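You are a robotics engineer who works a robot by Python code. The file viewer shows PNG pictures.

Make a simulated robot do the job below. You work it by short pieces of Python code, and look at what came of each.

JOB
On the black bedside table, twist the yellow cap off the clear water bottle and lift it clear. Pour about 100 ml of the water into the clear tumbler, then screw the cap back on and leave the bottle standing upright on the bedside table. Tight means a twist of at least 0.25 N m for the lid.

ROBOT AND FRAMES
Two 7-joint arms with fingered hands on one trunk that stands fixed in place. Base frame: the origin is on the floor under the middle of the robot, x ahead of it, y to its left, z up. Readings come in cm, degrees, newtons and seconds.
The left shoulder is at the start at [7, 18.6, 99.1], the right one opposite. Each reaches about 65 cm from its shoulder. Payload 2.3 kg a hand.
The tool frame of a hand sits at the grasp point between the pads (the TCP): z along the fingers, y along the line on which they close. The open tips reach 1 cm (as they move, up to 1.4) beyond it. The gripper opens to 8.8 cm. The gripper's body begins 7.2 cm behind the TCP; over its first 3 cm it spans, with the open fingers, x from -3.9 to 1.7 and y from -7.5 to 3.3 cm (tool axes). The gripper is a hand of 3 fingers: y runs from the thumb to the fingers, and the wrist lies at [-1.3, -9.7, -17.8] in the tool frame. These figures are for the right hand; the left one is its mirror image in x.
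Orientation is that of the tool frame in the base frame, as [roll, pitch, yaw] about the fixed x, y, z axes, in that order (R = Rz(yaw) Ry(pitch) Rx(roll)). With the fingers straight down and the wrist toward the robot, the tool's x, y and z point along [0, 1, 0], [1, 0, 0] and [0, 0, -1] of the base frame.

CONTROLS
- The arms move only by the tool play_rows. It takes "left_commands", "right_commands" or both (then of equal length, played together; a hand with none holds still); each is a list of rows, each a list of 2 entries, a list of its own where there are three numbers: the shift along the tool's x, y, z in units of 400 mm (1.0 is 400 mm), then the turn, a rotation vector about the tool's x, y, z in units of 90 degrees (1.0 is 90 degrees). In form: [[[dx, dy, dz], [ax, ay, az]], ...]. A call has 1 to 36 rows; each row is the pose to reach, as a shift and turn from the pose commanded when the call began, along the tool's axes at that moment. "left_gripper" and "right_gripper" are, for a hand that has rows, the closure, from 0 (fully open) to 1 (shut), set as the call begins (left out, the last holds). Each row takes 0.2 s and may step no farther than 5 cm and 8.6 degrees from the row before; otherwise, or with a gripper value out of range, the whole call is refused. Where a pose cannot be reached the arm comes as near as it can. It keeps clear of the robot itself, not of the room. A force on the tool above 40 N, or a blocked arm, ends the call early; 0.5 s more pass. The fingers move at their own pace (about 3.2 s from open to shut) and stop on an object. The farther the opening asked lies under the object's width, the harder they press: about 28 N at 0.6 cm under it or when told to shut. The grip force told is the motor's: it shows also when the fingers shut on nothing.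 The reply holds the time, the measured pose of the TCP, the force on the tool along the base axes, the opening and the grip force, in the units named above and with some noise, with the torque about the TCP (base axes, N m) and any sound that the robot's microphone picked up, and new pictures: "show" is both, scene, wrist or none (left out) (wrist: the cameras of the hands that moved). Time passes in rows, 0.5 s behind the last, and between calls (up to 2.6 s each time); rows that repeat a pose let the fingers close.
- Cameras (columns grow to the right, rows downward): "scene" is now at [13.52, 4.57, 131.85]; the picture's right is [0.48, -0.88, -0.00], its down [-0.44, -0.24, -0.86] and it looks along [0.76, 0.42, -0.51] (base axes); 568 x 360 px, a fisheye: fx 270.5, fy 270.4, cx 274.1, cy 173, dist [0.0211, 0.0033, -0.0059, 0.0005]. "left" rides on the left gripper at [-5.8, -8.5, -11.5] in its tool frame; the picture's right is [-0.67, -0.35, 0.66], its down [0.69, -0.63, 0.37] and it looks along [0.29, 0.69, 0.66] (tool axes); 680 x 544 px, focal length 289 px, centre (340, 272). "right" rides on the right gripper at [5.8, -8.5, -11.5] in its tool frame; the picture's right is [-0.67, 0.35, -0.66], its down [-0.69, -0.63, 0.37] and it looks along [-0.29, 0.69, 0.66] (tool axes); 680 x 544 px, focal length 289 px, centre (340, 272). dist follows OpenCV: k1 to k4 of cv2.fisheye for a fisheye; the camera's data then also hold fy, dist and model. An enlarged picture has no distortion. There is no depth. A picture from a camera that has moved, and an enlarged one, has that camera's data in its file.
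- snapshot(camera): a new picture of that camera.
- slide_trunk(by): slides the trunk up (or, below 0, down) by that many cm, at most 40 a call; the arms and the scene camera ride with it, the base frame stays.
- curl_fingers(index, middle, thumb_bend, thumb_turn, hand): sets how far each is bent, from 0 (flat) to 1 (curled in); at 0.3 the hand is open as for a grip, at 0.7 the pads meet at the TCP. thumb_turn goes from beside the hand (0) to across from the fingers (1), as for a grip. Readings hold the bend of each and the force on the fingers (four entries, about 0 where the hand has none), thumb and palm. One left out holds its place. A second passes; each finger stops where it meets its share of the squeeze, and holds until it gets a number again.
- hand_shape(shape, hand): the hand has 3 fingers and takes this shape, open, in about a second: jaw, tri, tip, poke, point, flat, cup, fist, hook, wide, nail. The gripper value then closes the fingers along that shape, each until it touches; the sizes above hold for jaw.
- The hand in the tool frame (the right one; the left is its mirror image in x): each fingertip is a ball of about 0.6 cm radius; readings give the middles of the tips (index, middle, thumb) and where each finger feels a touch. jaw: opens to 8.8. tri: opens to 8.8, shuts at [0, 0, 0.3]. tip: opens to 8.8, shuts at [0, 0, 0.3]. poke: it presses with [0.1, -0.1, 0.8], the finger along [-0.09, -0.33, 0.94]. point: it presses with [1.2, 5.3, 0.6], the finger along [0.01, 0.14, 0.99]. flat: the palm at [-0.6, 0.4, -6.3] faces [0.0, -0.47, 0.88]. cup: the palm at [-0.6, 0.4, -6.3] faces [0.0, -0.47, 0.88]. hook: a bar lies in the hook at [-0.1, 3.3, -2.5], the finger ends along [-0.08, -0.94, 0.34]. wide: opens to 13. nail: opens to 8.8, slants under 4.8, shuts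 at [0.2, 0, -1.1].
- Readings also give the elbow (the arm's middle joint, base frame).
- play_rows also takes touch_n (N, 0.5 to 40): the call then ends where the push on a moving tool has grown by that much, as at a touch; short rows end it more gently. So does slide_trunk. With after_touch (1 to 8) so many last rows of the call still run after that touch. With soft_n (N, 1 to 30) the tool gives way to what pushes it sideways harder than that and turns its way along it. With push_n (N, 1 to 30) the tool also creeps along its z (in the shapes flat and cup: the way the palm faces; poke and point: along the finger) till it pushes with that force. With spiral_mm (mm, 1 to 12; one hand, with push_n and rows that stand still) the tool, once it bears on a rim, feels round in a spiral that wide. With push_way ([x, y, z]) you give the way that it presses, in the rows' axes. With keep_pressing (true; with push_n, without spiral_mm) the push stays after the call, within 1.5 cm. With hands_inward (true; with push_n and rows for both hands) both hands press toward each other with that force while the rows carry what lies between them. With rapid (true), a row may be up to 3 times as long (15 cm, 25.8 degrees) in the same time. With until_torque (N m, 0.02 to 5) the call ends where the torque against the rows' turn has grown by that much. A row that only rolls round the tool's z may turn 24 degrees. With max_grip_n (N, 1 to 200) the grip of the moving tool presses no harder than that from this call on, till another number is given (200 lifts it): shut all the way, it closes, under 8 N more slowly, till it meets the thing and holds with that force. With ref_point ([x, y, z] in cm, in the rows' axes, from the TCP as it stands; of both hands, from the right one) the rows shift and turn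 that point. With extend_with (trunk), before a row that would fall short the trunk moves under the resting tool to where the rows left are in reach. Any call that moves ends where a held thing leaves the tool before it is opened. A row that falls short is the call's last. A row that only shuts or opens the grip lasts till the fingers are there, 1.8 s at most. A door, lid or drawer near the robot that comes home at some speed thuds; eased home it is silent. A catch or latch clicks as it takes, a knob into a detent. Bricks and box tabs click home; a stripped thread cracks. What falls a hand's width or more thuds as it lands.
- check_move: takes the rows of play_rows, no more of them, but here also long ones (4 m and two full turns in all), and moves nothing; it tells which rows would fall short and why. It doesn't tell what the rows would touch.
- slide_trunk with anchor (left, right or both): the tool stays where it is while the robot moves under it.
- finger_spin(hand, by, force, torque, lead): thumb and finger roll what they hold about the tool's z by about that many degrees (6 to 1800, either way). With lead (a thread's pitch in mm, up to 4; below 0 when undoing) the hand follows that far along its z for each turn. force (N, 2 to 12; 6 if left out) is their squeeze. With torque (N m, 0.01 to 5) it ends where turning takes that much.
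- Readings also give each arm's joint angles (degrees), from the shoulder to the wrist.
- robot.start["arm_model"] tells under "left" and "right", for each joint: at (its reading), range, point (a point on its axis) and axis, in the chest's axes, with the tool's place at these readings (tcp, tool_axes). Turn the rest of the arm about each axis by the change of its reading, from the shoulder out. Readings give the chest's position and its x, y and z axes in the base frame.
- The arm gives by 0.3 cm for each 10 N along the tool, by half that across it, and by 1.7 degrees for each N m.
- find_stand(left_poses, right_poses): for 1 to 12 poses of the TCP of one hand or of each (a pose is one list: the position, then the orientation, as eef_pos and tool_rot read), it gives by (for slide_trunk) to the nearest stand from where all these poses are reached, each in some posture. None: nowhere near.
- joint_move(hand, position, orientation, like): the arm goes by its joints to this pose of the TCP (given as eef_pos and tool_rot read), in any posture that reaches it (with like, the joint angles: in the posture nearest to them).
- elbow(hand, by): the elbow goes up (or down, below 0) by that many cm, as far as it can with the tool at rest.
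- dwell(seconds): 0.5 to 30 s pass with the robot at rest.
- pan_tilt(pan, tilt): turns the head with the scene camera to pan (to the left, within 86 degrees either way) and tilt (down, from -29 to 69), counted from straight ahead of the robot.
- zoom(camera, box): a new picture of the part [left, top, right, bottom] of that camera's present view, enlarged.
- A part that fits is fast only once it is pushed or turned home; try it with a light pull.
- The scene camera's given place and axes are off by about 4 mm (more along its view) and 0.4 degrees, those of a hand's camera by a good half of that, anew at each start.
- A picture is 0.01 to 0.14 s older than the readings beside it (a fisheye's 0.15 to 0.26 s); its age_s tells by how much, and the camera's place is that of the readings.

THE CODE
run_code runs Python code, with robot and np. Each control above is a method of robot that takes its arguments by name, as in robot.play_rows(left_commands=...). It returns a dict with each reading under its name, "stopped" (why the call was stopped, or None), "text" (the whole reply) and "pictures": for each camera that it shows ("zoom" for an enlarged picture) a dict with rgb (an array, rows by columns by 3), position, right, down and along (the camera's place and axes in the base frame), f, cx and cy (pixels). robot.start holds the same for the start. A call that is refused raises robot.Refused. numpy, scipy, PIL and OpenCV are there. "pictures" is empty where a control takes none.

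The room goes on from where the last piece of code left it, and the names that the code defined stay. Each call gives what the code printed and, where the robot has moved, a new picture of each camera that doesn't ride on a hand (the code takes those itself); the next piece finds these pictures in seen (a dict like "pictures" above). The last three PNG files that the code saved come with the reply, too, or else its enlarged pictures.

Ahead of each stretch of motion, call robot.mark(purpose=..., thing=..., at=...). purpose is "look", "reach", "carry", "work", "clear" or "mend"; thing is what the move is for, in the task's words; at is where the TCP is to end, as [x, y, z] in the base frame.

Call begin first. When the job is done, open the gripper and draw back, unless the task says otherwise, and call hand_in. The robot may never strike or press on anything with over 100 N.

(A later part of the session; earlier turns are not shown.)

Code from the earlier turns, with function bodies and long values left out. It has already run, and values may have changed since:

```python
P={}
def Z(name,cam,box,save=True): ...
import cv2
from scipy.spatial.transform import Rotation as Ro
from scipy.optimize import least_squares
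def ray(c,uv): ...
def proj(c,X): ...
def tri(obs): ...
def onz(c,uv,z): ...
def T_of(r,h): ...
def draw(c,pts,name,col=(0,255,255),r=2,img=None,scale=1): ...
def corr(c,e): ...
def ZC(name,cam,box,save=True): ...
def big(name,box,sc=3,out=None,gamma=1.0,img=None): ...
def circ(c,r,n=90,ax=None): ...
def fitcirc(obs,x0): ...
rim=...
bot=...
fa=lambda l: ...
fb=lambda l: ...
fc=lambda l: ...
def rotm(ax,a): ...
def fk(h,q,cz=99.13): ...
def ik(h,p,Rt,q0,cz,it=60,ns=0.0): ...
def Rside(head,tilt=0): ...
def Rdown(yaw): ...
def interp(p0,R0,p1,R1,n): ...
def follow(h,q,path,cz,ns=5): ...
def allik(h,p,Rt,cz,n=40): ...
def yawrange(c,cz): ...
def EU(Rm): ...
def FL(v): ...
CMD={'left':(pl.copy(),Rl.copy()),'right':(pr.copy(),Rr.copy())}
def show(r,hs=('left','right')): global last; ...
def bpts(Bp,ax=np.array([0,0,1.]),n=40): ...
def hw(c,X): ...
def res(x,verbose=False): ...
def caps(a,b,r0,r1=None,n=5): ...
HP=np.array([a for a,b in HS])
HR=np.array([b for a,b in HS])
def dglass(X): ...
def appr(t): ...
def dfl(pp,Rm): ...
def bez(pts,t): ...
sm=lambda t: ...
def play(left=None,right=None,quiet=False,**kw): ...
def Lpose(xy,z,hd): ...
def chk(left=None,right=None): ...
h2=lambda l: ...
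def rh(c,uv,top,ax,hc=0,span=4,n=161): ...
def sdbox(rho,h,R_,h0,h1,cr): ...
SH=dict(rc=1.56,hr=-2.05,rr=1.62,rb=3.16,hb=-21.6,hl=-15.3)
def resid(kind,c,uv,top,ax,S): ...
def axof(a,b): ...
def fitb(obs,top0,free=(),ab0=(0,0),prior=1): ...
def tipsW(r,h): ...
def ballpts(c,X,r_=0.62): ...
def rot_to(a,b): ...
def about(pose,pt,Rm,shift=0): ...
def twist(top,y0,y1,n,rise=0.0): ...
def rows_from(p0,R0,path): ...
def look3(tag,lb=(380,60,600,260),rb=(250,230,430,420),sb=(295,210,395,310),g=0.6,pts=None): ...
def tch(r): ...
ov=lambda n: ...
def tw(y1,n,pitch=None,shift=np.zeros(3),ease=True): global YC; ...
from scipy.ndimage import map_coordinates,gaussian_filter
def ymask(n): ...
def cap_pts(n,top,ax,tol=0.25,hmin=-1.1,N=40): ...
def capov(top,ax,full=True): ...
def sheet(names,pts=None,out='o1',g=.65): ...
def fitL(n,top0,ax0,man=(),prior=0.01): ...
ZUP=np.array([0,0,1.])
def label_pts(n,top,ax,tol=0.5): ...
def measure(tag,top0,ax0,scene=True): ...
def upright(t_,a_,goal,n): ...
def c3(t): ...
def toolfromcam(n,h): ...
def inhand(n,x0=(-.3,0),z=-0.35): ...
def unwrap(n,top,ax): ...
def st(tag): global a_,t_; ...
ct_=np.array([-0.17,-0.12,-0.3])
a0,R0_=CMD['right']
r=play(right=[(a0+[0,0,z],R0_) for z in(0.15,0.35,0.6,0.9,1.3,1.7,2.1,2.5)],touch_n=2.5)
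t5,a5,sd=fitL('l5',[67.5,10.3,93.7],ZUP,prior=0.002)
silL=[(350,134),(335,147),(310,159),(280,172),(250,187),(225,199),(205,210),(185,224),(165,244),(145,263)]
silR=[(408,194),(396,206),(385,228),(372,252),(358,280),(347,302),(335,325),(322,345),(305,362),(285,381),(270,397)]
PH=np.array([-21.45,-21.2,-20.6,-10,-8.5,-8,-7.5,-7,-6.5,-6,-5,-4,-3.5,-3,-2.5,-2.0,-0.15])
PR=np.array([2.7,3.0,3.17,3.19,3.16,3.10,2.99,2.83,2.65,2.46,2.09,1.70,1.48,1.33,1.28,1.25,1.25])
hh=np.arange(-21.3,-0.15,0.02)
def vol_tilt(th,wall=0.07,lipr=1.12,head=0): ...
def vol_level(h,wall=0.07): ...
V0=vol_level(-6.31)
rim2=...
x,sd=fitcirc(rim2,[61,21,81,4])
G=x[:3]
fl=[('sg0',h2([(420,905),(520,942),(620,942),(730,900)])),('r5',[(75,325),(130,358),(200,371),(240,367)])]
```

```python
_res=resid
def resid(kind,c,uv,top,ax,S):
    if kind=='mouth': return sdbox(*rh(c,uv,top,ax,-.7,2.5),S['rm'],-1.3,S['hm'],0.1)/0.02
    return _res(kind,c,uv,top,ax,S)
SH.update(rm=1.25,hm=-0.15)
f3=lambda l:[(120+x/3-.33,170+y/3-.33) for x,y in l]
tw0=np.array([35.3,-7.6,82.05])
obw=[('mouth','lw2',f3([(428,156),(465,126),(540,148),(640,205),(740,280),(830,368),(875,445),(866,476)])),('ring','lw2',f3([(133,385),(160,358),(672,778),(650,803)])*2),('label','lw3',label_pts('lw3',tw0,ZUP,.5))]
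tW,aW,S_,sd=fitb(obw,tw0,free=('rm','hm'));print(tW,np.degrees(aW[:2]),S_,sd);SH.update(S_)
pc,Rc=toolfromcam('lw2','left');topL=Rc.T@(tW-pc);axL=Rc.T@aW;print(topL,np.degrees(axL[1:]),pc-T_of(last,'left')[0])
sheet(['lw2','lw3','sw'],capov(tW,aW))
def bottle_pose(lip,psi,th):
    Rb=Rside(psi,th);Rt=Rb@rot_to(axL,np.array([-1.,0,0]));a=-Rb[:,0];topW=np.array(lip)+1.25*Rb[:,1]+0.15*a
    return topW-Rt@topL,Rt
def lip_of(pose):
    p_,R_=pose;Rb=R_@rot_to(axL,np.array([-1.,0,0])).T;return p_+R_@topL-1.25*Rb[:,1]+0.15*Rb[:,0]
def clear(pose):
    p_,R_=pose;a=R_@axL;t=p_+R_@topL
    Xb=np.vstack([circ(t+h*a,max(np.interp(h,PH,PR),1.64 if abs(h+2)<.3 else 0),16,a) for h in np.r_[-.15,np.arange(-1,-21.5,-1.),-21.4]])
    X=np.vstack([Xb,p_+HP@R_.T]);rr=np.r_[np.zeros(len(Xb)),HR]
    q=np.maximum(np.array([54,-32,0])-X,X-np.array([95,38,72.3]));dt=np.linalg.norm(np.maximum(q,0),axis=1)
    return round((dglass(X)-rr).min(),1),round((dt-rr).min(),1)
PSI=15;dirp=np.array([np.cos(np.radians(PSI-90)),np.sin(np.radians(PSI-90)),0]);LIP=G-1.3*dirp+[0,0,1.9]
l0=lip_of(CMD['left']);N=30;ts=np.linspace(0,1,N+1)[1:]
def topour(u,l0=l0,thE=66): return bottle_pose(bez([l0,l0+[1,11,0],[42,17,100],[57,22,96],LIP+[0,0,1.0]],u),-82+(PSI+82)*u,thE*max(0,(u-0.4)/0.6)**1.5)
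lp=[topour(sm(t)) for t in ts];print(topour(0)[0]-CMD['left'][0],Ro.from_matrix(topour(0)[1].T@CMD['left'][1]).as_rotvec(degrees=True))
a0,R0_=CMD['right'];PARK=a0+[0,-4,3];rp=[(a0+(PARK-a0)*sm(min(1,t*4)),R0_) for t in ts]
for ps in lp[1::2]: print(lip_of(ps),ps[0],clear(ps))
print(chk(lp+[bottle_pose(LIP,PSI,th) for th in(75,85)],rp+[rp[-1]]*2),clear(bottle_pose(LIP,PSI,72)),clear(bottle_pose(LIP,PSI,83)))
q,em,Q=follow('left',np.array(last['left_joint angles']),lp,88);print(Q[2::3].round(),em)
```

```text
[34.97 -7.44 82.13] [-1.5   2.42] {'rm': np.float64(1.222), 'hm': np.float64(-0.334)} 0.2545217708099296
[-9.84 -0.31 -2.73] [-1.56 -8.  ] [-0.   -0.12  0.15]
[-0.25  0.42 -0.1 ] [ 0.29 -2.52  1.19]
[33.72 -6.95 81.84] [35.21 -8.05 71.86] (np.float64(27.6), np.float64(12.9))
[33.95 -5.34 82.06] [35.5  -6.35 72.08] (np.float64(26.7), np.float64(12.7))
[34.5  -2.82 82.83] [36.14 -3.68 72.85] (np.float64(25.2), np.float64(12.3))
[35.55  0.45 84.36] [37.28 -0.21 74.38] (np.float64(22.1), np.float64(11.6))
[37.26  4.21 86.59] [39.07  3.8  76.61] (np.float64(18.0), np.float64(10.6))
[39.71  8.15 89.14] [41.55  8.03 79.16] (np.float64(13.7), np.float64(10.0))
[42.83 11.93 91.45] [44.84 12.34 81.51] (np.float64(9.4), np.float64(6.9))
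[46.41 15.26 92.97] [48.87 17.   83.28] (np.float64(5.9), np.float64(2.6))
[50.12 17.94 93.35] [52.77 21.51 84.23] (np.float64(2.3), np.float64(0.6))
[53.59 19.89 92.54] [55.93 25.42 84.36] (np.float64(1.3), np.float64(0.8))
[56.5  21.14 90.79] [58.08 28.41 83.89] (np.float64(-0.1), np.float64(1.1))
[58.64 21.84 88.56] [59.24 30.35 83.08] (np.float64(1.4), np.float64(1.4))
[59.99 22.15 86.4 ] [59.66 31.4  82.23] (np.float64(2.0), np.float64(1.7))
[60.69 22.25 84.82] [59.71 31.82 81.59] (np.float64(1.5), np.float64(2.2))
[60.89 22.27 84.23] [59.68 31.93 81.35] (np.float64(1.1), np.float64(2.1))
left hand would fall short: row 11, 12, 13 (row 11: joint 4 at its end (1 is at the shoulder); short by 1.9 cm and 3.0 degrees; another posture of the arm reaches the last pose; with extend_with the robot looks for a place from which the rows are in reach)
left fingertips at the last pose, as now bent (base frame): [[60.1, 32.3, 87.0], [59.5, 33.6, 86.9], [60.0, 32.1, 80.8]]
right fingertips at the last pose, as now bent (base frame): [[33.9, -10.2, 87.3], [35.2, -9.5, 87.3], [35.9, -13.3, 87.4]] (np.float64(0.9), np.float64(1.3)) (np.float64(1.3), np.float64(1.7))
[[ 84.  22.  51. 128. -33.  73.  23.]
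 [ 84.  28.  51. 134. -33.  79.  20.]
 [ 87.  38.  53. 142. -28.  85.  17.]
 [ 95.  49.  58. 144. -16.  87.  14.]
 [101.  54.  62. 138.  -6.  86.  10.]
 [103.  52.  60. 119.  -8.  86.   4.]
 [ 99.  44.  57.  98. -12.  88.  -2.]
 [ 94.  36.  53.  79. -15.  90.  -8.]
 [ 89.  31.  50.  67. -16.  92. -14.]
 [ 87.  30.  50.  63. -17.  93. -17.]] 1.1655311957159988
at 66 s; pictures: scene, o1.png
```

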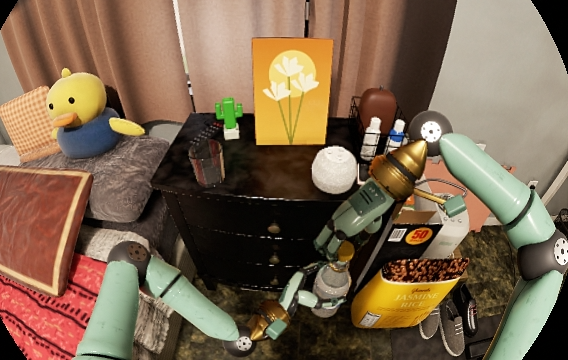

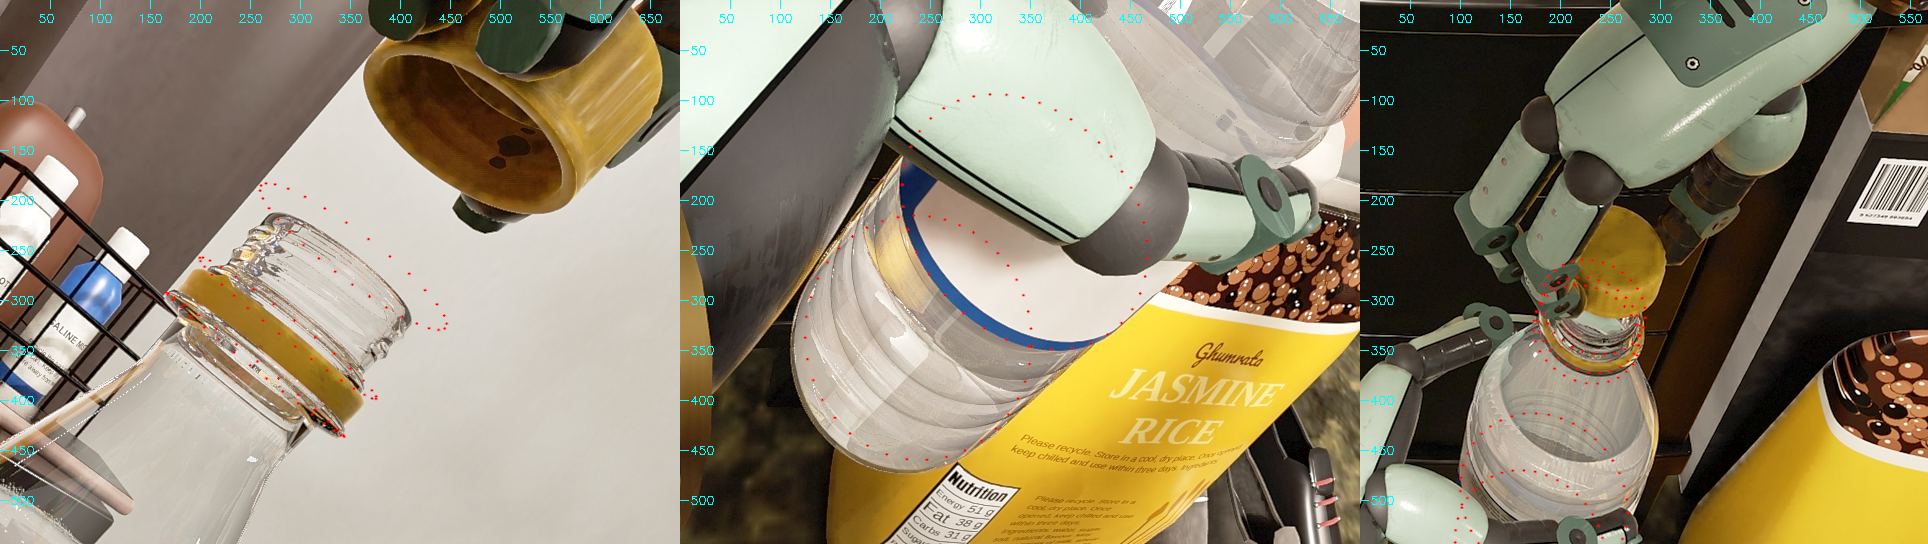

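```python
topL=np.array([-9.98,-0.05,-2.35]);axL=np.array([-1,np.radians(-.4),np.radians(-6.3)]);axL/=np.linalg.norm(axL)
PSI=10;dirp=np.array([np.cos(np.radians(PSI-90)),np.sin(np.radians(PSI-90)),0]);LIP=G-1.2*dirp+[0,0,2.3]
pE,RE=bottle_pose(LIP+[0,0,1.2],PSI,66);pA,RA=CMD['left'];Cb=rot_to(axL,np.array([-1.,0,0]));d0=Ro.from_matrix(RA@(Rside(-82)@Cb).T).as_rotvec()
def mk(c1,c2,c3_,u0,pw,hp):
    return lambda u:(bez([pA,c1,c2,c3_,pE],u),Ro.from_rotvec(d0*(1-u)).as_matrix()@Rside(-82+(PSI+82)*u**hp,66*max(0,(u-u0)/(1-u0))**pw)@Cb)
for args in[(pA+[4,10,0],[45,16,90],[57,32,88],.35,1.3,1.3),(pA+[5,10,0],[44,16,92],[56,33,88],.3,1.3,1.5),(pA+[5,10,0],[44,18,92],[55,34,89],.3,1.2,1.4)]:
    f=mk(*args);lp=[f(sm(t)) for t in ts];cl=np.array([clear(p_) for p_ in lp]);print(cl[10:].T)
    print(chk(lp+[bottle_pose(LIP,PSI,th) for th in(75,85)],rp+[rp[-1]]*2).split('\n')[0])
    print('steps',max(np.linalg.norm(b[0]-a[0]) for a,b in zip(lp,lp[1:])),max(np.degrees(Ro.from_matrix(a[1].T@b[1]).magnitude()) for a,b in zip(lp,lp[1:])))
print([ (round(np.linalg.norm((b[0]-a[0]-a[1]@topL)[:2]),1),round((b[0]-a[0]-a[1]@topL)[2],1)) for a,b in zip(lp[:14],rp)])
for th in(72,83):
    p_,R_=bottle_pose(LIP,PSI,th);X=p_+HP@R_.T;q=np.maximum(np.array([54,-32,0])-X,X-np.array([95,38,72.3]));dt=np.linalg.norm(np.maximum(q,0),axis=1)-HR;print(th,clear((p_,R_)),HP[dt.argmin()],X[dt.argmin()],(dglass(X)-HR).min())
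```

```text
[[15.2 12.7 10.2  8.   6.5  5.   3.6  3.4  3.4  3.8  2.6  2.1  2.2  2.6  3.1  2.7  2.3  1.8  1.6  1.5]
 [ 8.7  8.7  7.1  5.4  3.7  2.5  2.2  2.2  2.3  2.6  2.7  2.8  2.8  2.8  2.8  3.   3.1  3.   2.7  2.5]]
every row is in reach
steps 3.2415718486615632 7.1491702555470145
[[15.1 12.6 10.2  8.1  6.8  4.9  3.8  3.8  4.1  4.6  3.6  2.9  2.9  3.1  3.4  2.9  2.4  1.9  1.6  1.5]
 [ 8.8  8.3  6.8  5.1  3.8  3.1  3.   2.9  3.   3.2  3.2  3.2  3.2  3.   3.1  3.2  3.2  3.1  2.7  2.5]]
every row is in reach
steps 3.249228252247781 7.206456168248617
[[14.8 12.3 10.   8.2  6.8  5.2  4.6  4.8  5.2  5.3  4.3  3.7  3.5  3.6  3.8  3.2  2.5  1.9  1.6  1.5]
 [ 9.   8.4  6.8  5.2  4.1  3.5  3.5  3.5  3.6  3.7  3.8  3.8  3.7  3.5  3.5  3.5  3.3  3.1  2.7  2.5]]
every row is in reach
steps 3.324201288218072 7.039869618153545
[(np.float64(0.1), np.float64(2.5)), (np.float64(1.0), np.float64(2.9)), (np.float64(2.3), np.float64(3.4)), (np.float64(4.0), np.float64(3.8)), (np.float64(6.0), np.float64(4.0)), (np.float64(8.1), np.float64(4.0)), (np.float64(10.2), np.float64(3.5)), (np.float64(12.2), np.float64(2.6)), (np.float64(14.5), np.float64(1.4)), (np.float64(16.9), np.float64(0.0)), (np.float64(19.5), np.float64(-1.4)), (np.float64(22.0), np.float64(-3.0)), (np.float64(24.3), np.float64(-4.4)), (np.float64(26.6), np.float64(-5.7))]
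72 (np.float64(1.0), np.float64(1.7)) [ -5.8  -9.  -12. ] [51.07 20.81 75.39] 3.565967838037183
83 (np.float64(1.7), np.float64(2.0)) [ -5.8  -9.  -12. ] [50.8  22.35 75.61] 3.9205002813421355
at 66 s; pictures: scene
```

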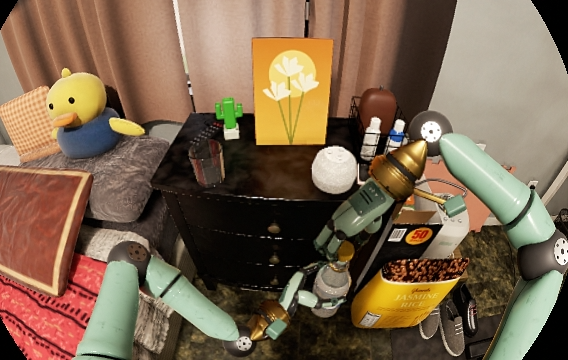

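```python
FPATH=f
robot.mark(purpose='carry',thing='clear water bottle',at=FL(pE))
r=play(lp,rp);tch(r)
ZC('lx','left',[0,0,680,544]);ZC('sx','scene',[115,95,255,235]);ZC('rx','right',[0,0,680,544])
```

```text
t 72.6 stopped None chest [0.65, 0.15, 88.03] []
  left [60.86 31.87 82.03] dp [ 0.29 -0.06  0.16] dR [-0.02 -0.12 -0.24] F [-0.4, 0.3, -5.0] M [-0.13, -0.09, -0.01] open 4.43 27.7 ff [21.0, 10.6, 0.1, 0.0, 35.5, 0.0] q [92.8, 29.5, 38.4, 65.0, -16.0, 89.5, -8.1]
  right [ 35.02 -11.68  87.59] dp [-0.28 -0.27  0.1 ] dR [ 0.01  0.22 -0.9 ] F [-0.6, -0.5, 0.1] M [0.01, -0.02, 0.01] open 2.52 10.1 ff [5.4, 3.3, 0.0, 0.0, 8.3, 0.0] q [123.0, 39.8, 82.3, 79.0, -32.2, -94.4, -65.9]
["left joints allow a turn about the tool's z of: [220.0, -260.0]", "right joints allow a turn about the tool's z of: [240.0, -30.0]"]
left touch [[-0.43, 2.8, 0.15], [1.04, 2.89, 0.29], [-0.08, -2.92, -0.3]] tips [[-0.47, 3.09, 0.33], [0.97, 3.15, 0.27], [-0.18, -3.08, 0.18]] meanF None
right touch [[0.4, 1.42, 0.31], [-0.85, 1.42, 0.37], [-0.16, -1.64, 0.18]] tips [[0.56, 1.82, 0.3], [-1.07, 1.75, 0.34], [-0.01, -2.01, 0.16]] meanF None
at 73 s; pictures: scene, lx.png, sx.png, rx.png
```

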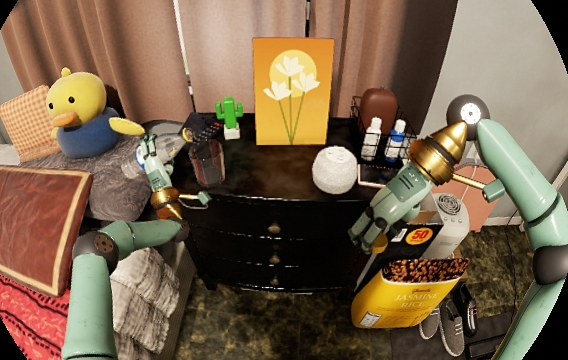

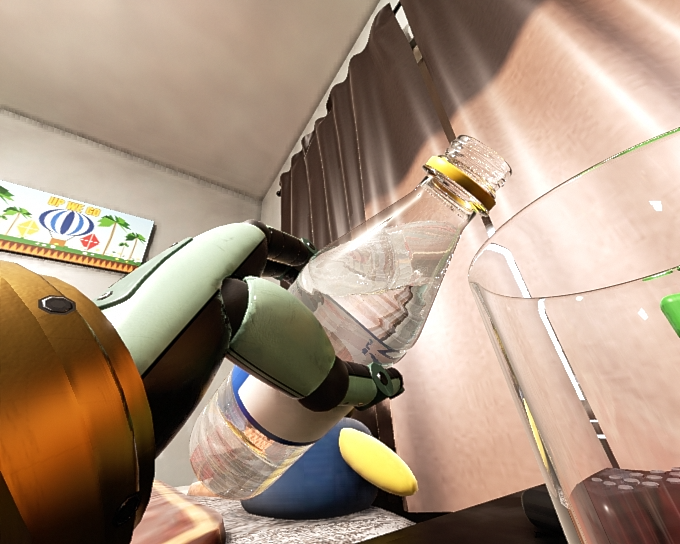

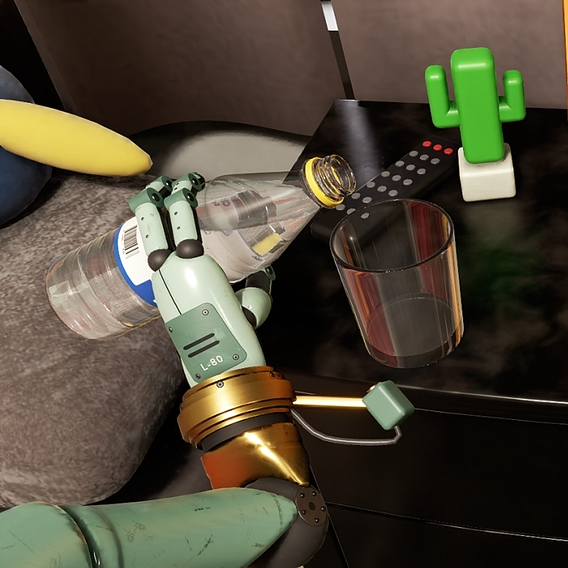

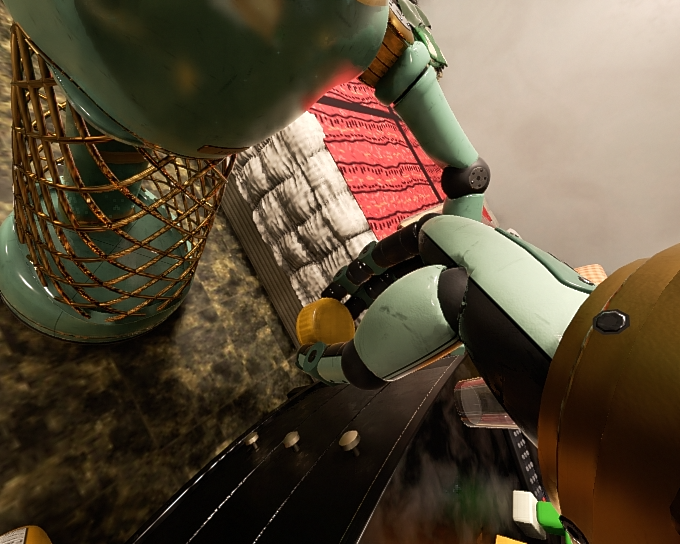

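```python
def glassov(levels=(73.25,76.1)):
    ro=lambda z:3.43+(z-72.3)*(3.99-3.43)/9.0
    return np.vstack([circ(G,3.99,60),circ([G[0],G[1],72.3],3.43,60)]+[circ([G[0],G[1],z],ro(z)-.22,60) for z in levels])
def openov(t,a): return np.vstack([circ(t+SH['hm']*a,1.22,24,a),circ(t+SH['hr']*a,1.64,30,a),circ(t+SH['hl']*a,3.2,40,a),circ(t+(SH['hb']+.3)*a,3.1,40,a)])
ZC('lx2','left',[380,60,600,260],False);ZC('lx3','left',[160,300,400,520],False);ZC('sx2','scene',[165,110,245,190],False)
pc,Rc=toolfromcam('lx2','left');tX,aX=pc+Rc@topL,Rc@axL
sheet(['lx','sx'],np.vstack([openov(tX,aX),glassov()]),'o1',.8)
sheet(['lx2','lx3','sx2'],None,'o2',.8)
```

```text
at 74 s; pictures: o1.png, o2.png
```

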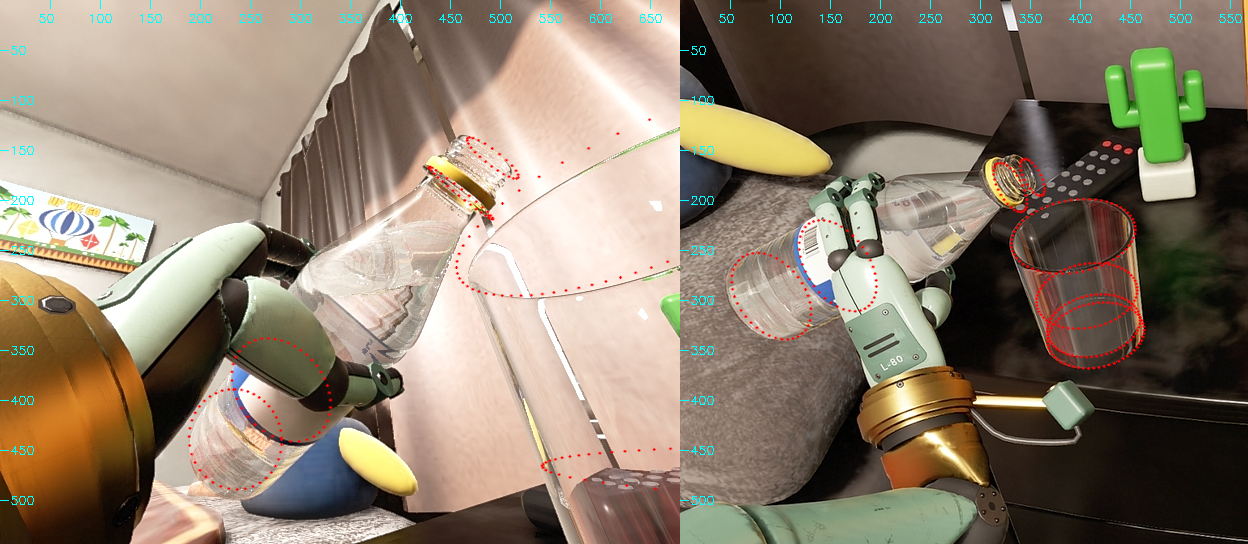

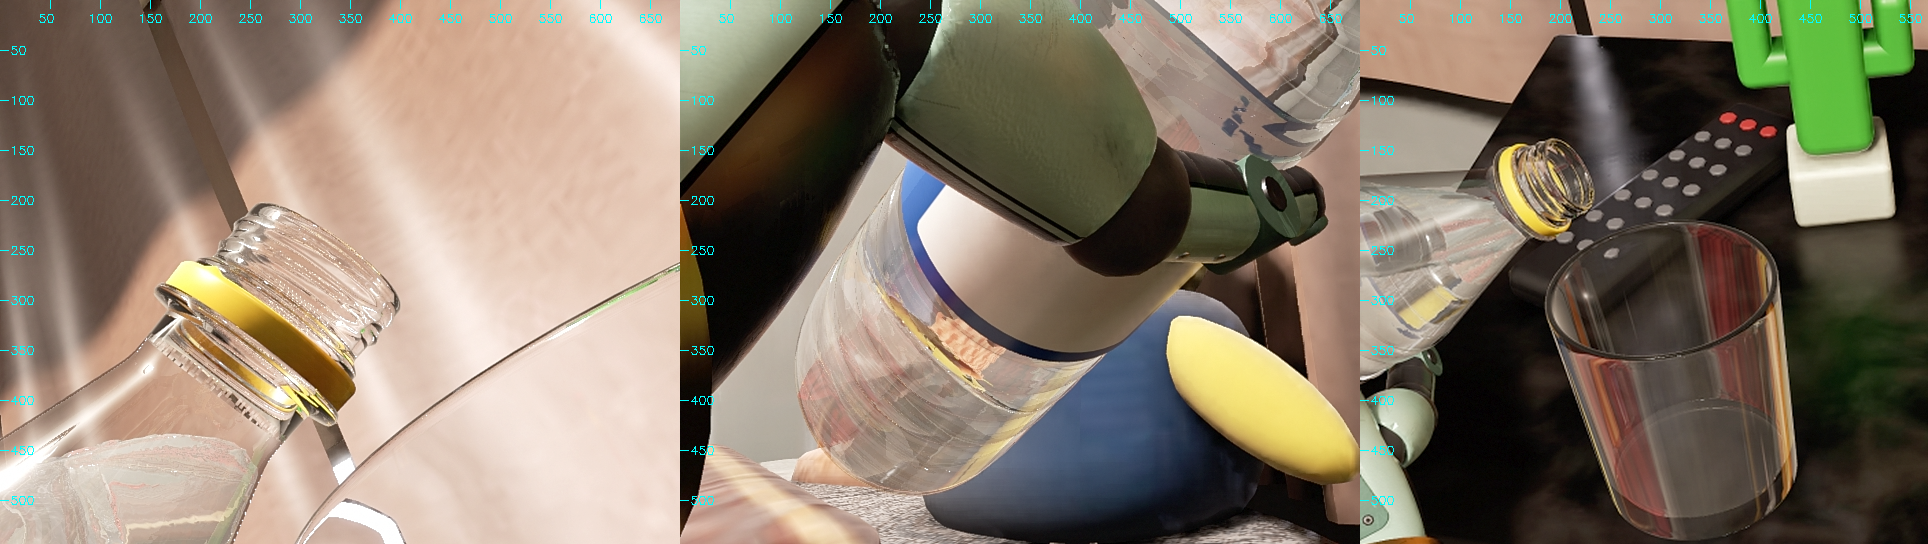

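```python
rl=[(468,270),(500,228),(560,186),(620,154),(679,126),(490,291),(540,298),(600,289),(650,277)]
so=least_squares(lambda x:[np.hypot(*(onz('lx',uv,x[2])[:2]-x[:2]))-3.97 for uv in rl]+[(x[2]-G[2])*.05],G);GL=so.x;print('glass from left cam',GL,np.std(so.fun))
obx=[('mouth','lx2',[(250,212),(268,203),(300,212),(345,243),(385,279),(400,303)]),('ring','lx2',[(155,292),(165,283),(339,417),(330,427)]*2),('label','lx3',label_pts('lx3',tX,aX,.5)),('body','lx3',[(116,370),(125,430),(170,478),(230,494),(290,478),(350,430),(400,380),(150,290),(190,220)])]
tX,aX,_,sd=fitb(obx,tX,ab0=aX[:2]/aX[2],prior=100);print(tX,aX,'tilt',np.degrees(np.arccos(aX[2])),sd,Rc.T@(tX-pc),np.degrees(Rc.T@aX))
lowdir=-(ZUP-aX*aX[2]);lowdir/=np.linalg.norm(lowdir);lipX=tX+SH['hm']*aX+1.22*lowdir;print('lip',lipX,lipX-GL,lipX-G,'planned',lip_of(CMD['left'])-G)
print('mouth tri',tri([('lx2',proj('lx2',tX+SH['hm']*aX)[0]),('sx2',(205,176))]),tX+SH['hm']*aX)
ZC('rx2','right',[440,350,540,450]);sheet(['rx2'],glassov(),'rx2')
```

```text
glass from left cam [61.56 20.73 81.12] 0.07010410300190713
[60.56 22.4  86.1 ] [ 0.12 -0.89  0.43] tilt 64.60417406125768 1.1771827917288815 [-9.88  0.01 -2.74] [-56.75   1.07  -7.8 ]
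lip [60.59 22.18 84.86] [-0.97  1.45  3.73] [-0.64  1.16  3.53] planned [-0.21  1.18  3.5 ]
mouth tri (array([60.7 , 23.03, 86.25]), [0.26, 0.26]) [60.52 22.7  85.96]
at 74 s; pictures: rx2.png
```

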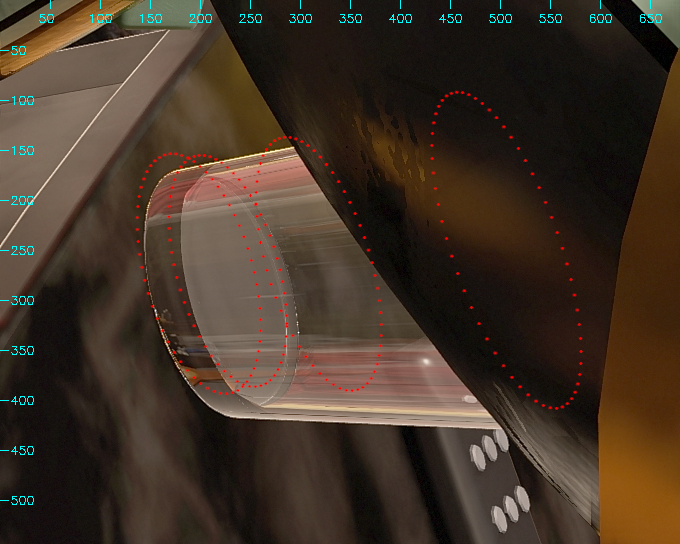

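```python
LIP2=LIP+[0.5,-0.35,-0.1];THC=66
def pourpose(th,k=1): return bottle_pose(LIP+(LIP2-LIP)*k+[0,0,max(0,80-th)*1.2/14],PSI,th)
robot.mark(purpose='work',thing='water into the clear tumbler',at=FL(pourpose(81)[0]))
lp=[pourpose(66+12*sm(t),sm(min(1,2*t))) for t in np.linspace(0,1,10)[1:]]
r=play(left=lp);THC=78
def lookp(tag):
    ZC('lp'+tag,'left',[200,120,680,544],False);ZC('sp'+tag,'scene',[165,115,245,195],False);ZC('rp'+tag,'right',[440,350,540,450],False)
    sheet(['lp'+tag,'sp'+tag,'rp'+tag],None,'p'+tag,.75)
lookp('1')
```

```text
t 75.4 stopped None chest [0.66, 0.17, 88.03] []
  left [61.08 32.05 82.92] dp [0.08 0.08 0.1 ] dR [ 0.01  0.05 -0.13] F [-1.0, -0.3, -4.6] M [-0.14, -0.12, 0.0] open 4.43 28.0 ff [20.9, 10.5, 0.0, 0.1, 35.5, 0.0] q [94.7, 29.5, 32.4, 63.3, -20.3, 87.8, -12.7]
  right [ 35.03 -11.67  87.58] dp [-0.27 -0.26  0.09] dR [ 0.01  0.22 -0.9 ] F [0.1, 0.5, -0.3] M [-0.03, -0.06, 0.03] open 2.52 9.8 ff [5.4, 3.2, 0.0, 0.0, 8.3, 0.1] q [123.0, 39.7, 82.3, 79.0, -32.2, -94.4, -65.9]
["left joints allow a turn about the tool's z of: [210.0, -270.0]"]
at 76 s; pictures: scene, p1.png
```

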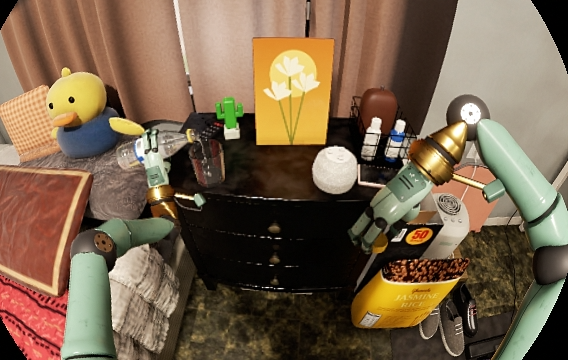

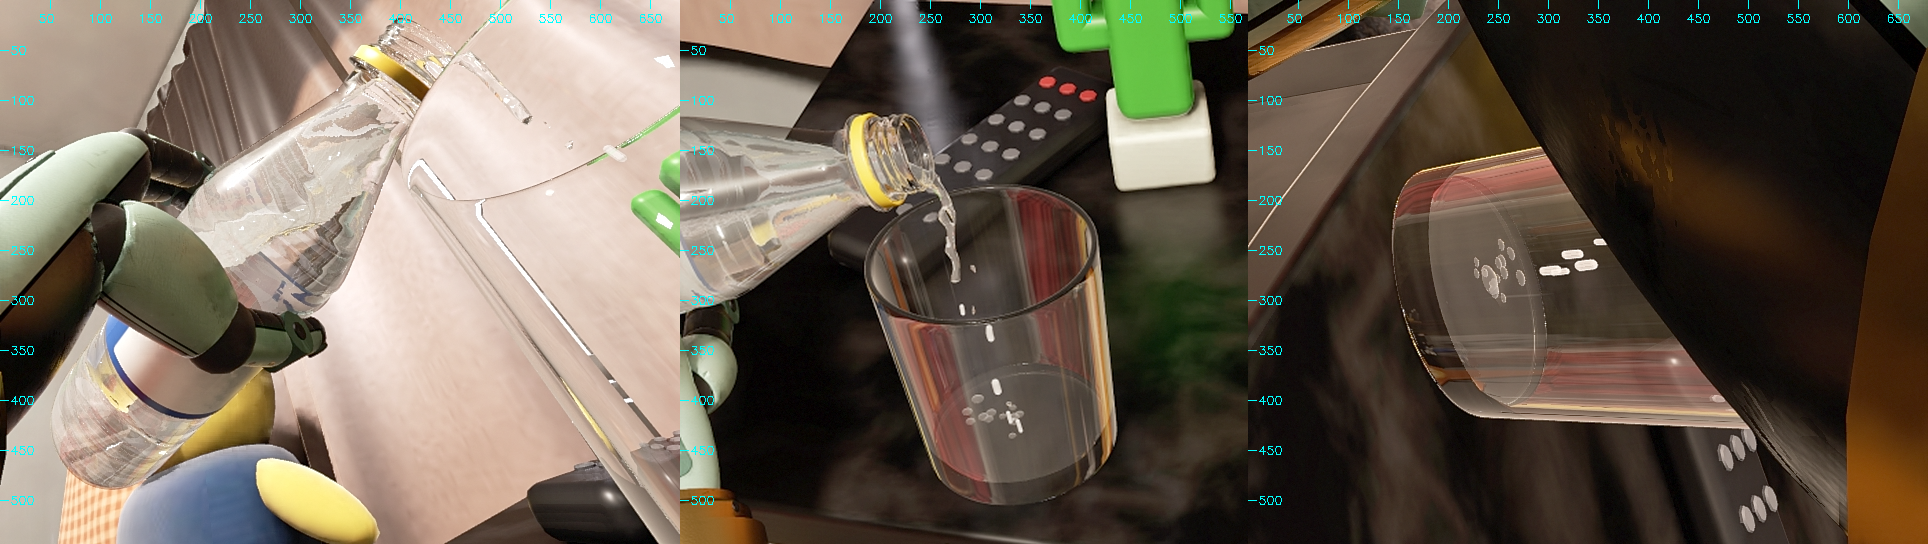

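```python
def tilt_to(th,n):
    global THC
    r=play(left=[pourpose(THC+(th-THC)*k/n) for k in range(1,n+1)]);THC=th;return r
r=tilt_to(82,7);lookp('2')
```

```text
t 79.8 stopped None chest [0.65, 0.17, 88.03] []
  left [61.15 31.94 83.46] dp [ 0.15 -0.07  0.11] dR [-0.12 -0.14 -0.23] F [0.4, -0.1, -4.8] M [-0.13, -0.07, -0.01] open 4.43 27.7 ff [20.9, 10.5, 0.0, 0.0, 35.4, 0.1] q [96.2, 30.0, 30.2, 64.3, -22.0, 87.8, -14.4]
  right [ 35.03 -11.67  87.58] dp [-0.27 -0.26  0.09] dR [ 0.01  0.22 -0.9 ] F [0.6, -0.1, 0.5] M [-0.04, -0.01, 0.02] open 2.52 10.0 ff [5.4, 3.2, 0.0, 0.0, 8.4, 0.0] q [123.0, 39.7, 82.3, 79.0, -32.2, -94.4, -65.9]
["left joints allow a turn about the tool's z of: [200.0, -270.0]"]
at 80 s; pictures: scene, p2.png
```

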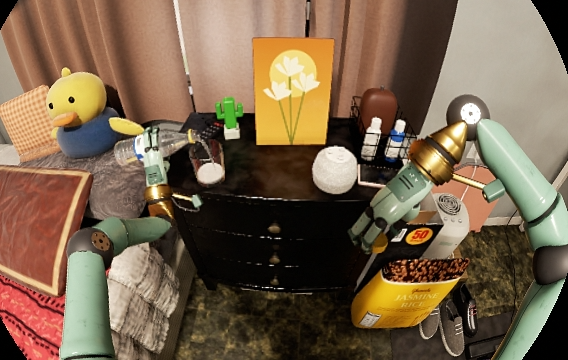

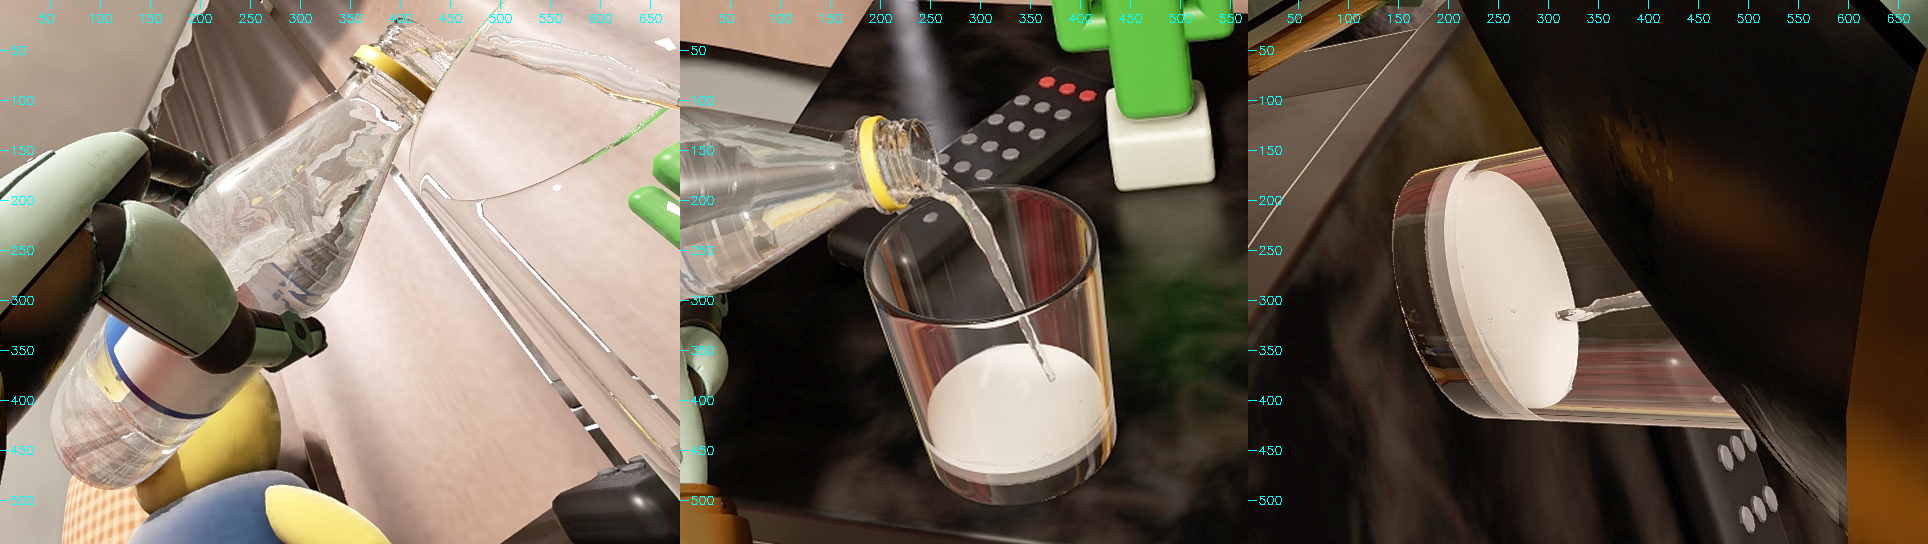

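```python
lookp('3')
def surf(n):
    im=P[n]['rgb'].astype(float);g=gaussian_filter(im.min(2),1);u=proj(n,[G[0],G[1],75])[0].astype(int)
    m=(g>0.72*np.median(g[u[1]-8:u[1]+8,u[0]-40:u[0]-10])).astype(np.uint8);m=cv2.morphologyEx(m,cv2.MORPH_OPEN,cv2.getStructuringElement(cv2.MORPH_ELLIPSE,(31,31)))
    c=max(cv2.findContours(m,cv2.RETR_EXTERNAL,cv2.CHAIN_APPROX_NONE)[0],key=lambda c:cv2.pointPolygonTest(c,(float(u[0]),float(u[1])),True))[::8,0]
    so=least_squares(lambda x:[np.hypot(*(onz(n,uv,x[0])[:2]-GS[:2]))-x[1] for uv in c],[75,3.3],loss='soft_l1',f_scale=.05);return so.x,np.std(so.fun).round(2)
GS=np.array([61.17,21.0])
flo=h2([(420,905),(520,942),(620,942),(730,900),(400,830),(470,722),(560,680),(630,668),(720,682),(790,740)])
so=least_squares(lambda x:[np.hypot(*(onz('sg0',uv,x[0])[:2]-GS))-x[1] for uv in flo],[73,3.2]);print('floor',so.x,np.std(so.fun));ZF,RF=so.x
def volg(z,r_): return np.pi*(z-ZF)*(RF**2+RF*r_+r_**2)/3
for n in('sp2','sp3'):
    x,sd=surf(n);print(n,x,sd,volg(*x))
```

```text
floor [73.38  3.31] 0.06328173548729482
sp2 [74.12  3.47] 0.25 26.433624318254733
sp3 [74.86  3.55] 0.24 54.33726603779362
at 83 s; pictures: p3.png
```

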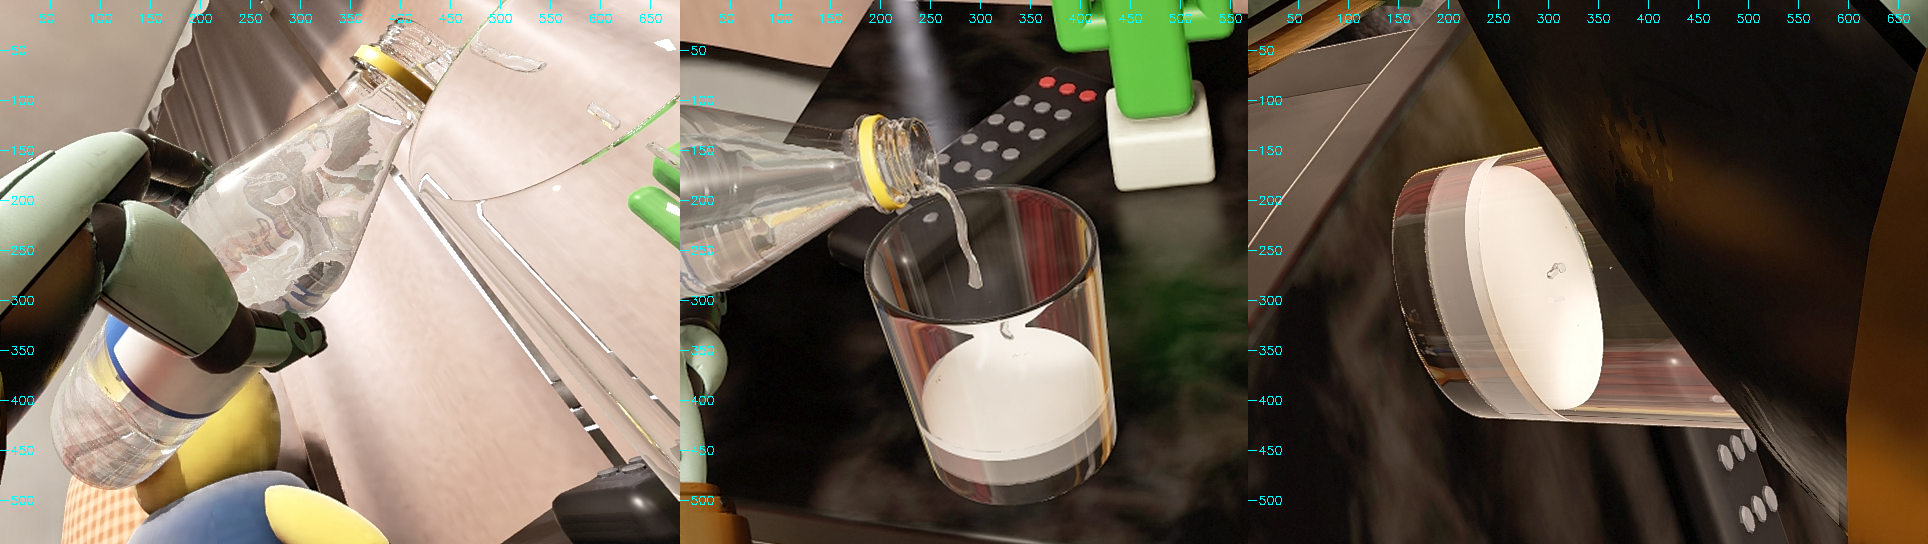

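```python
lookp('4')
def far_edge(n,z0,z1):
    # height of the far edge of the bright surface along the far wall
    c=P[n];d=(GS-c['position'][:2]);d/=np.linalg.norm(d);g=gaussian_filter(c['rgb'].astype(float).min(2),1);out=[]
    for a in(-30,-20,20,30):
        dd=Ro.from_euler('z',a,degrees=True).apply(np.r_[d,0])[:2];zs=np.arange(z0,z1,.02)
        uv=proj(n,np.c_[GS+np.outer(3.25+(zs-73.3)*.062,dd),zs]);v=map_coordinates(g,[uv[:,1],uv[:,0]],order=1);out.append(zs[np.argmin(np.gradient(v))])
    return np.array(out)
def zwall(n,uv):
    zs=np.arange(70,80,.01);X=np.array([onz(n,uv,z) for z in zs]);e=np.hypot(*(X[:,:2]-GS).T)-(3.25+(zs-73.3)*.062);return zs[np.flatnonzero((e[:-1]>0)&(e[1:]<=0))]
print('floor s',[zwall('sg0',uv) for uv in h2([(470,722),(560,680),(630,668),(720,682)])],'floor r',[zwall('rx2',uv) for uv in[(299,330),(292,280),(275,235)]])
for k in'234': print(k,far_edge('sp'+k,73.5,77.5),far_edge('rp'+k,73.5,78))
```

```text
floor s [array([73.41]), array([73.43]), array([73.46]), array([73.43])] floor r [array([73.69]), array([73.6]), array([73.45])]
2 [74.4  75.96 75.9  74.46] [73.96 74.54 74.3  74.24]
3 [76.26 75.92 75.9  76.22] [75.32 75.28 75.12 75.  ]
4 [76.26 75.92 75.9  76.22] [75.56 75.5  75.46 75.22]
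at 85 s; pictures: p4.png
```

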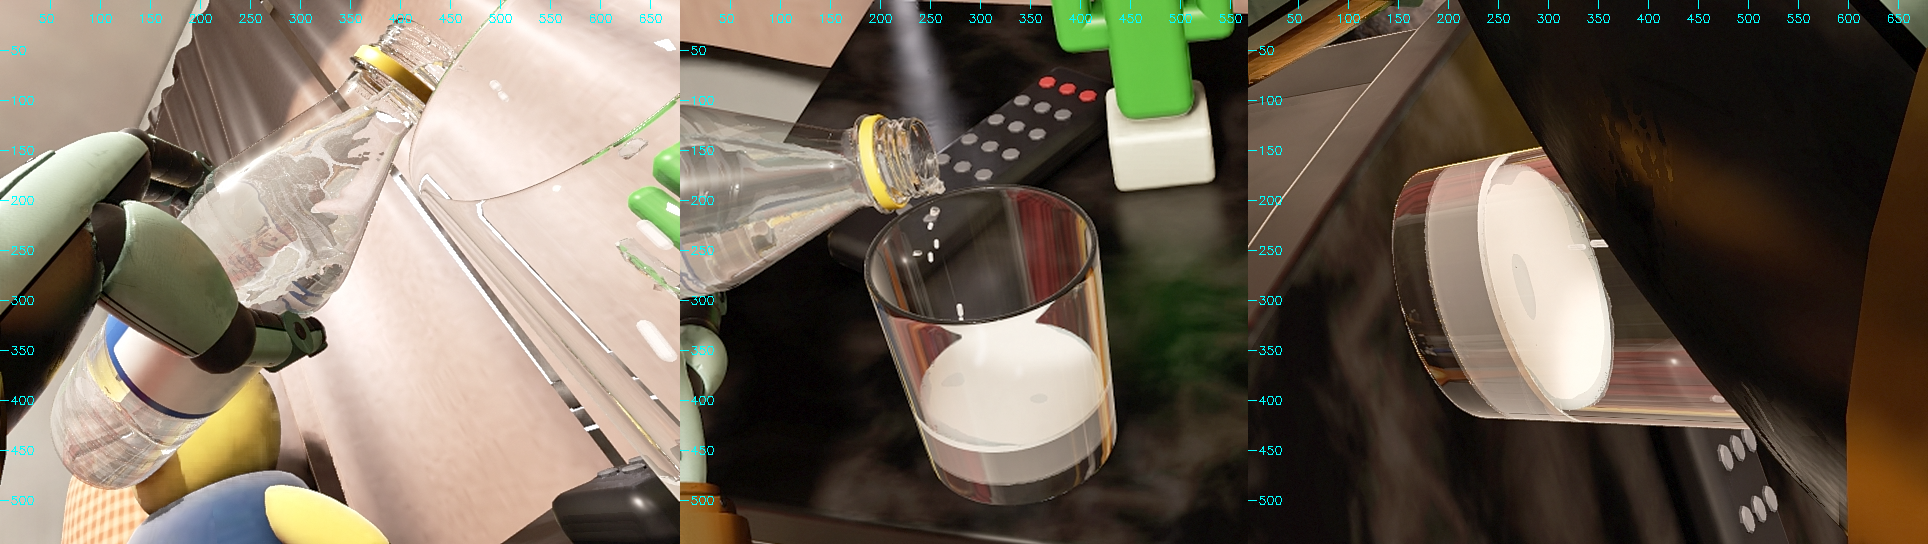

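```python
r=tilt_to(83.8,4);lookp('5')
```

```text
t 88.8 stopped None chest [0.64, 0.16, 88.04] []
  left [61.04 31.91 83.82] dp [ 0.04 -0.1   0.15] dR [ 0.1   0.23 -0.24] F [-0.7, -0.4, -4.1] M [-0.15, -0.04, 0.01] open 4.43 28.0 ff [21.0, 10.6, 0.0, 0.1, 35.2, 0.0] q [97.2, 30.3, 29.1, 64.7, -22.7, 87.2, -15.4]
  right [ 35.03 -11.67  87.58] dp [-0.27 -0.26  0.09] dR [ 0.01  0.22 -0.9 ] F [0.5, -0.4, 0.3] M [0.0, -0.03, -0.02] open 2.62 10.0 ff [5.1, 4.3, 0.0, 0.0, 8.9, 0.0] q [123.0, 39.7, 82.3, 78.9, -32.2, -94.4, -66.0]
["left joints allow a turn about the tool's z of: [200.0, -270.0]"]
at 89 s; pictures: scene, p5.png
```

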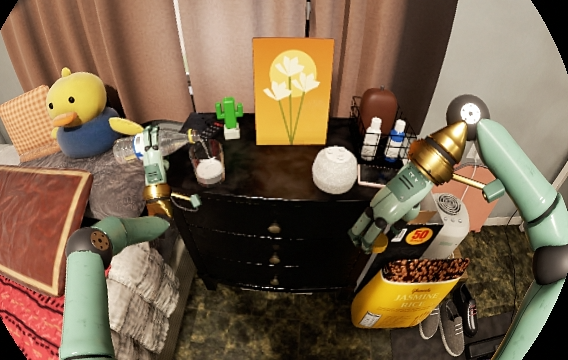

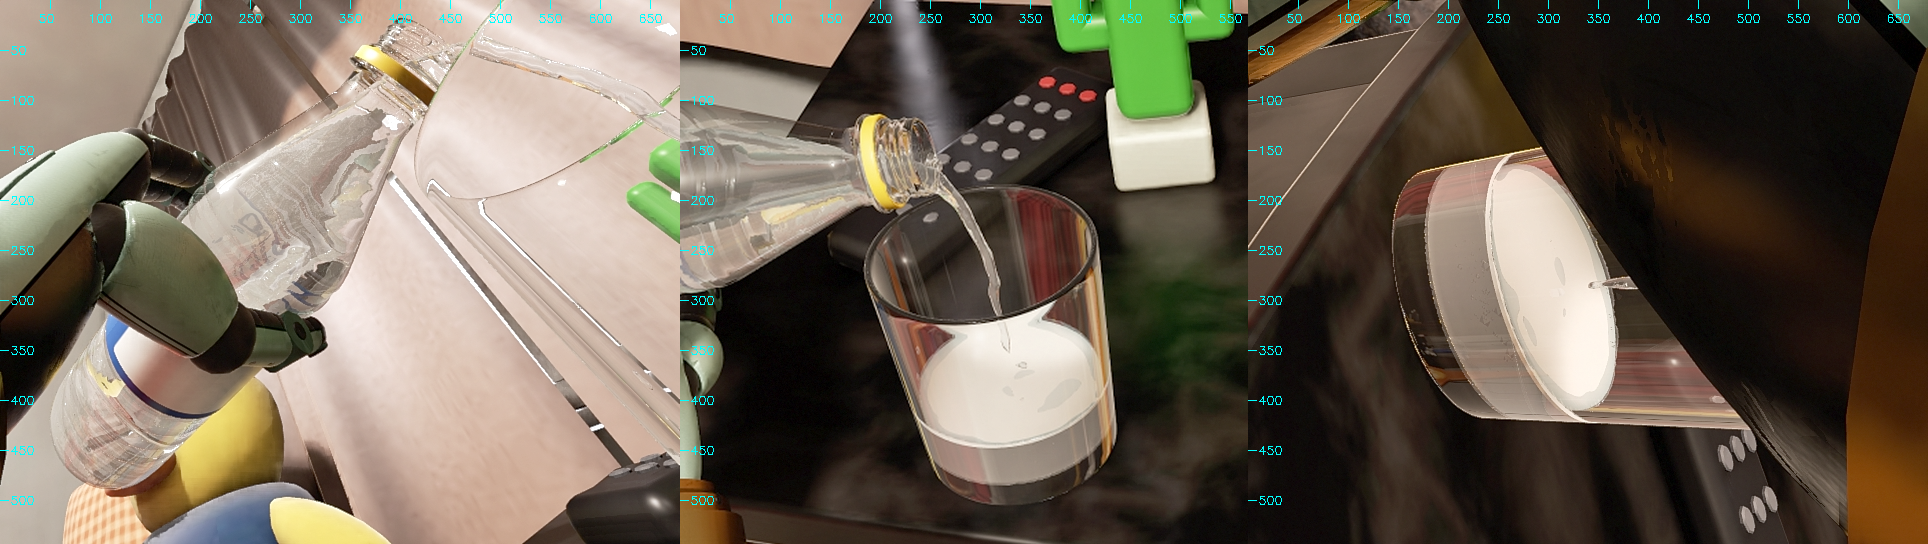

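```python
lookp('6')
for k in'456': print(k,far_edge('rp'+k,73.5,77.3))
```

```text
4 [75.56 75.5  75.46 75.22]
5 [75.72 75.64 75.54 75.48]
6 [76.26 76.24 75.62 75.52]
at 92 s; pictures: p6.png
```

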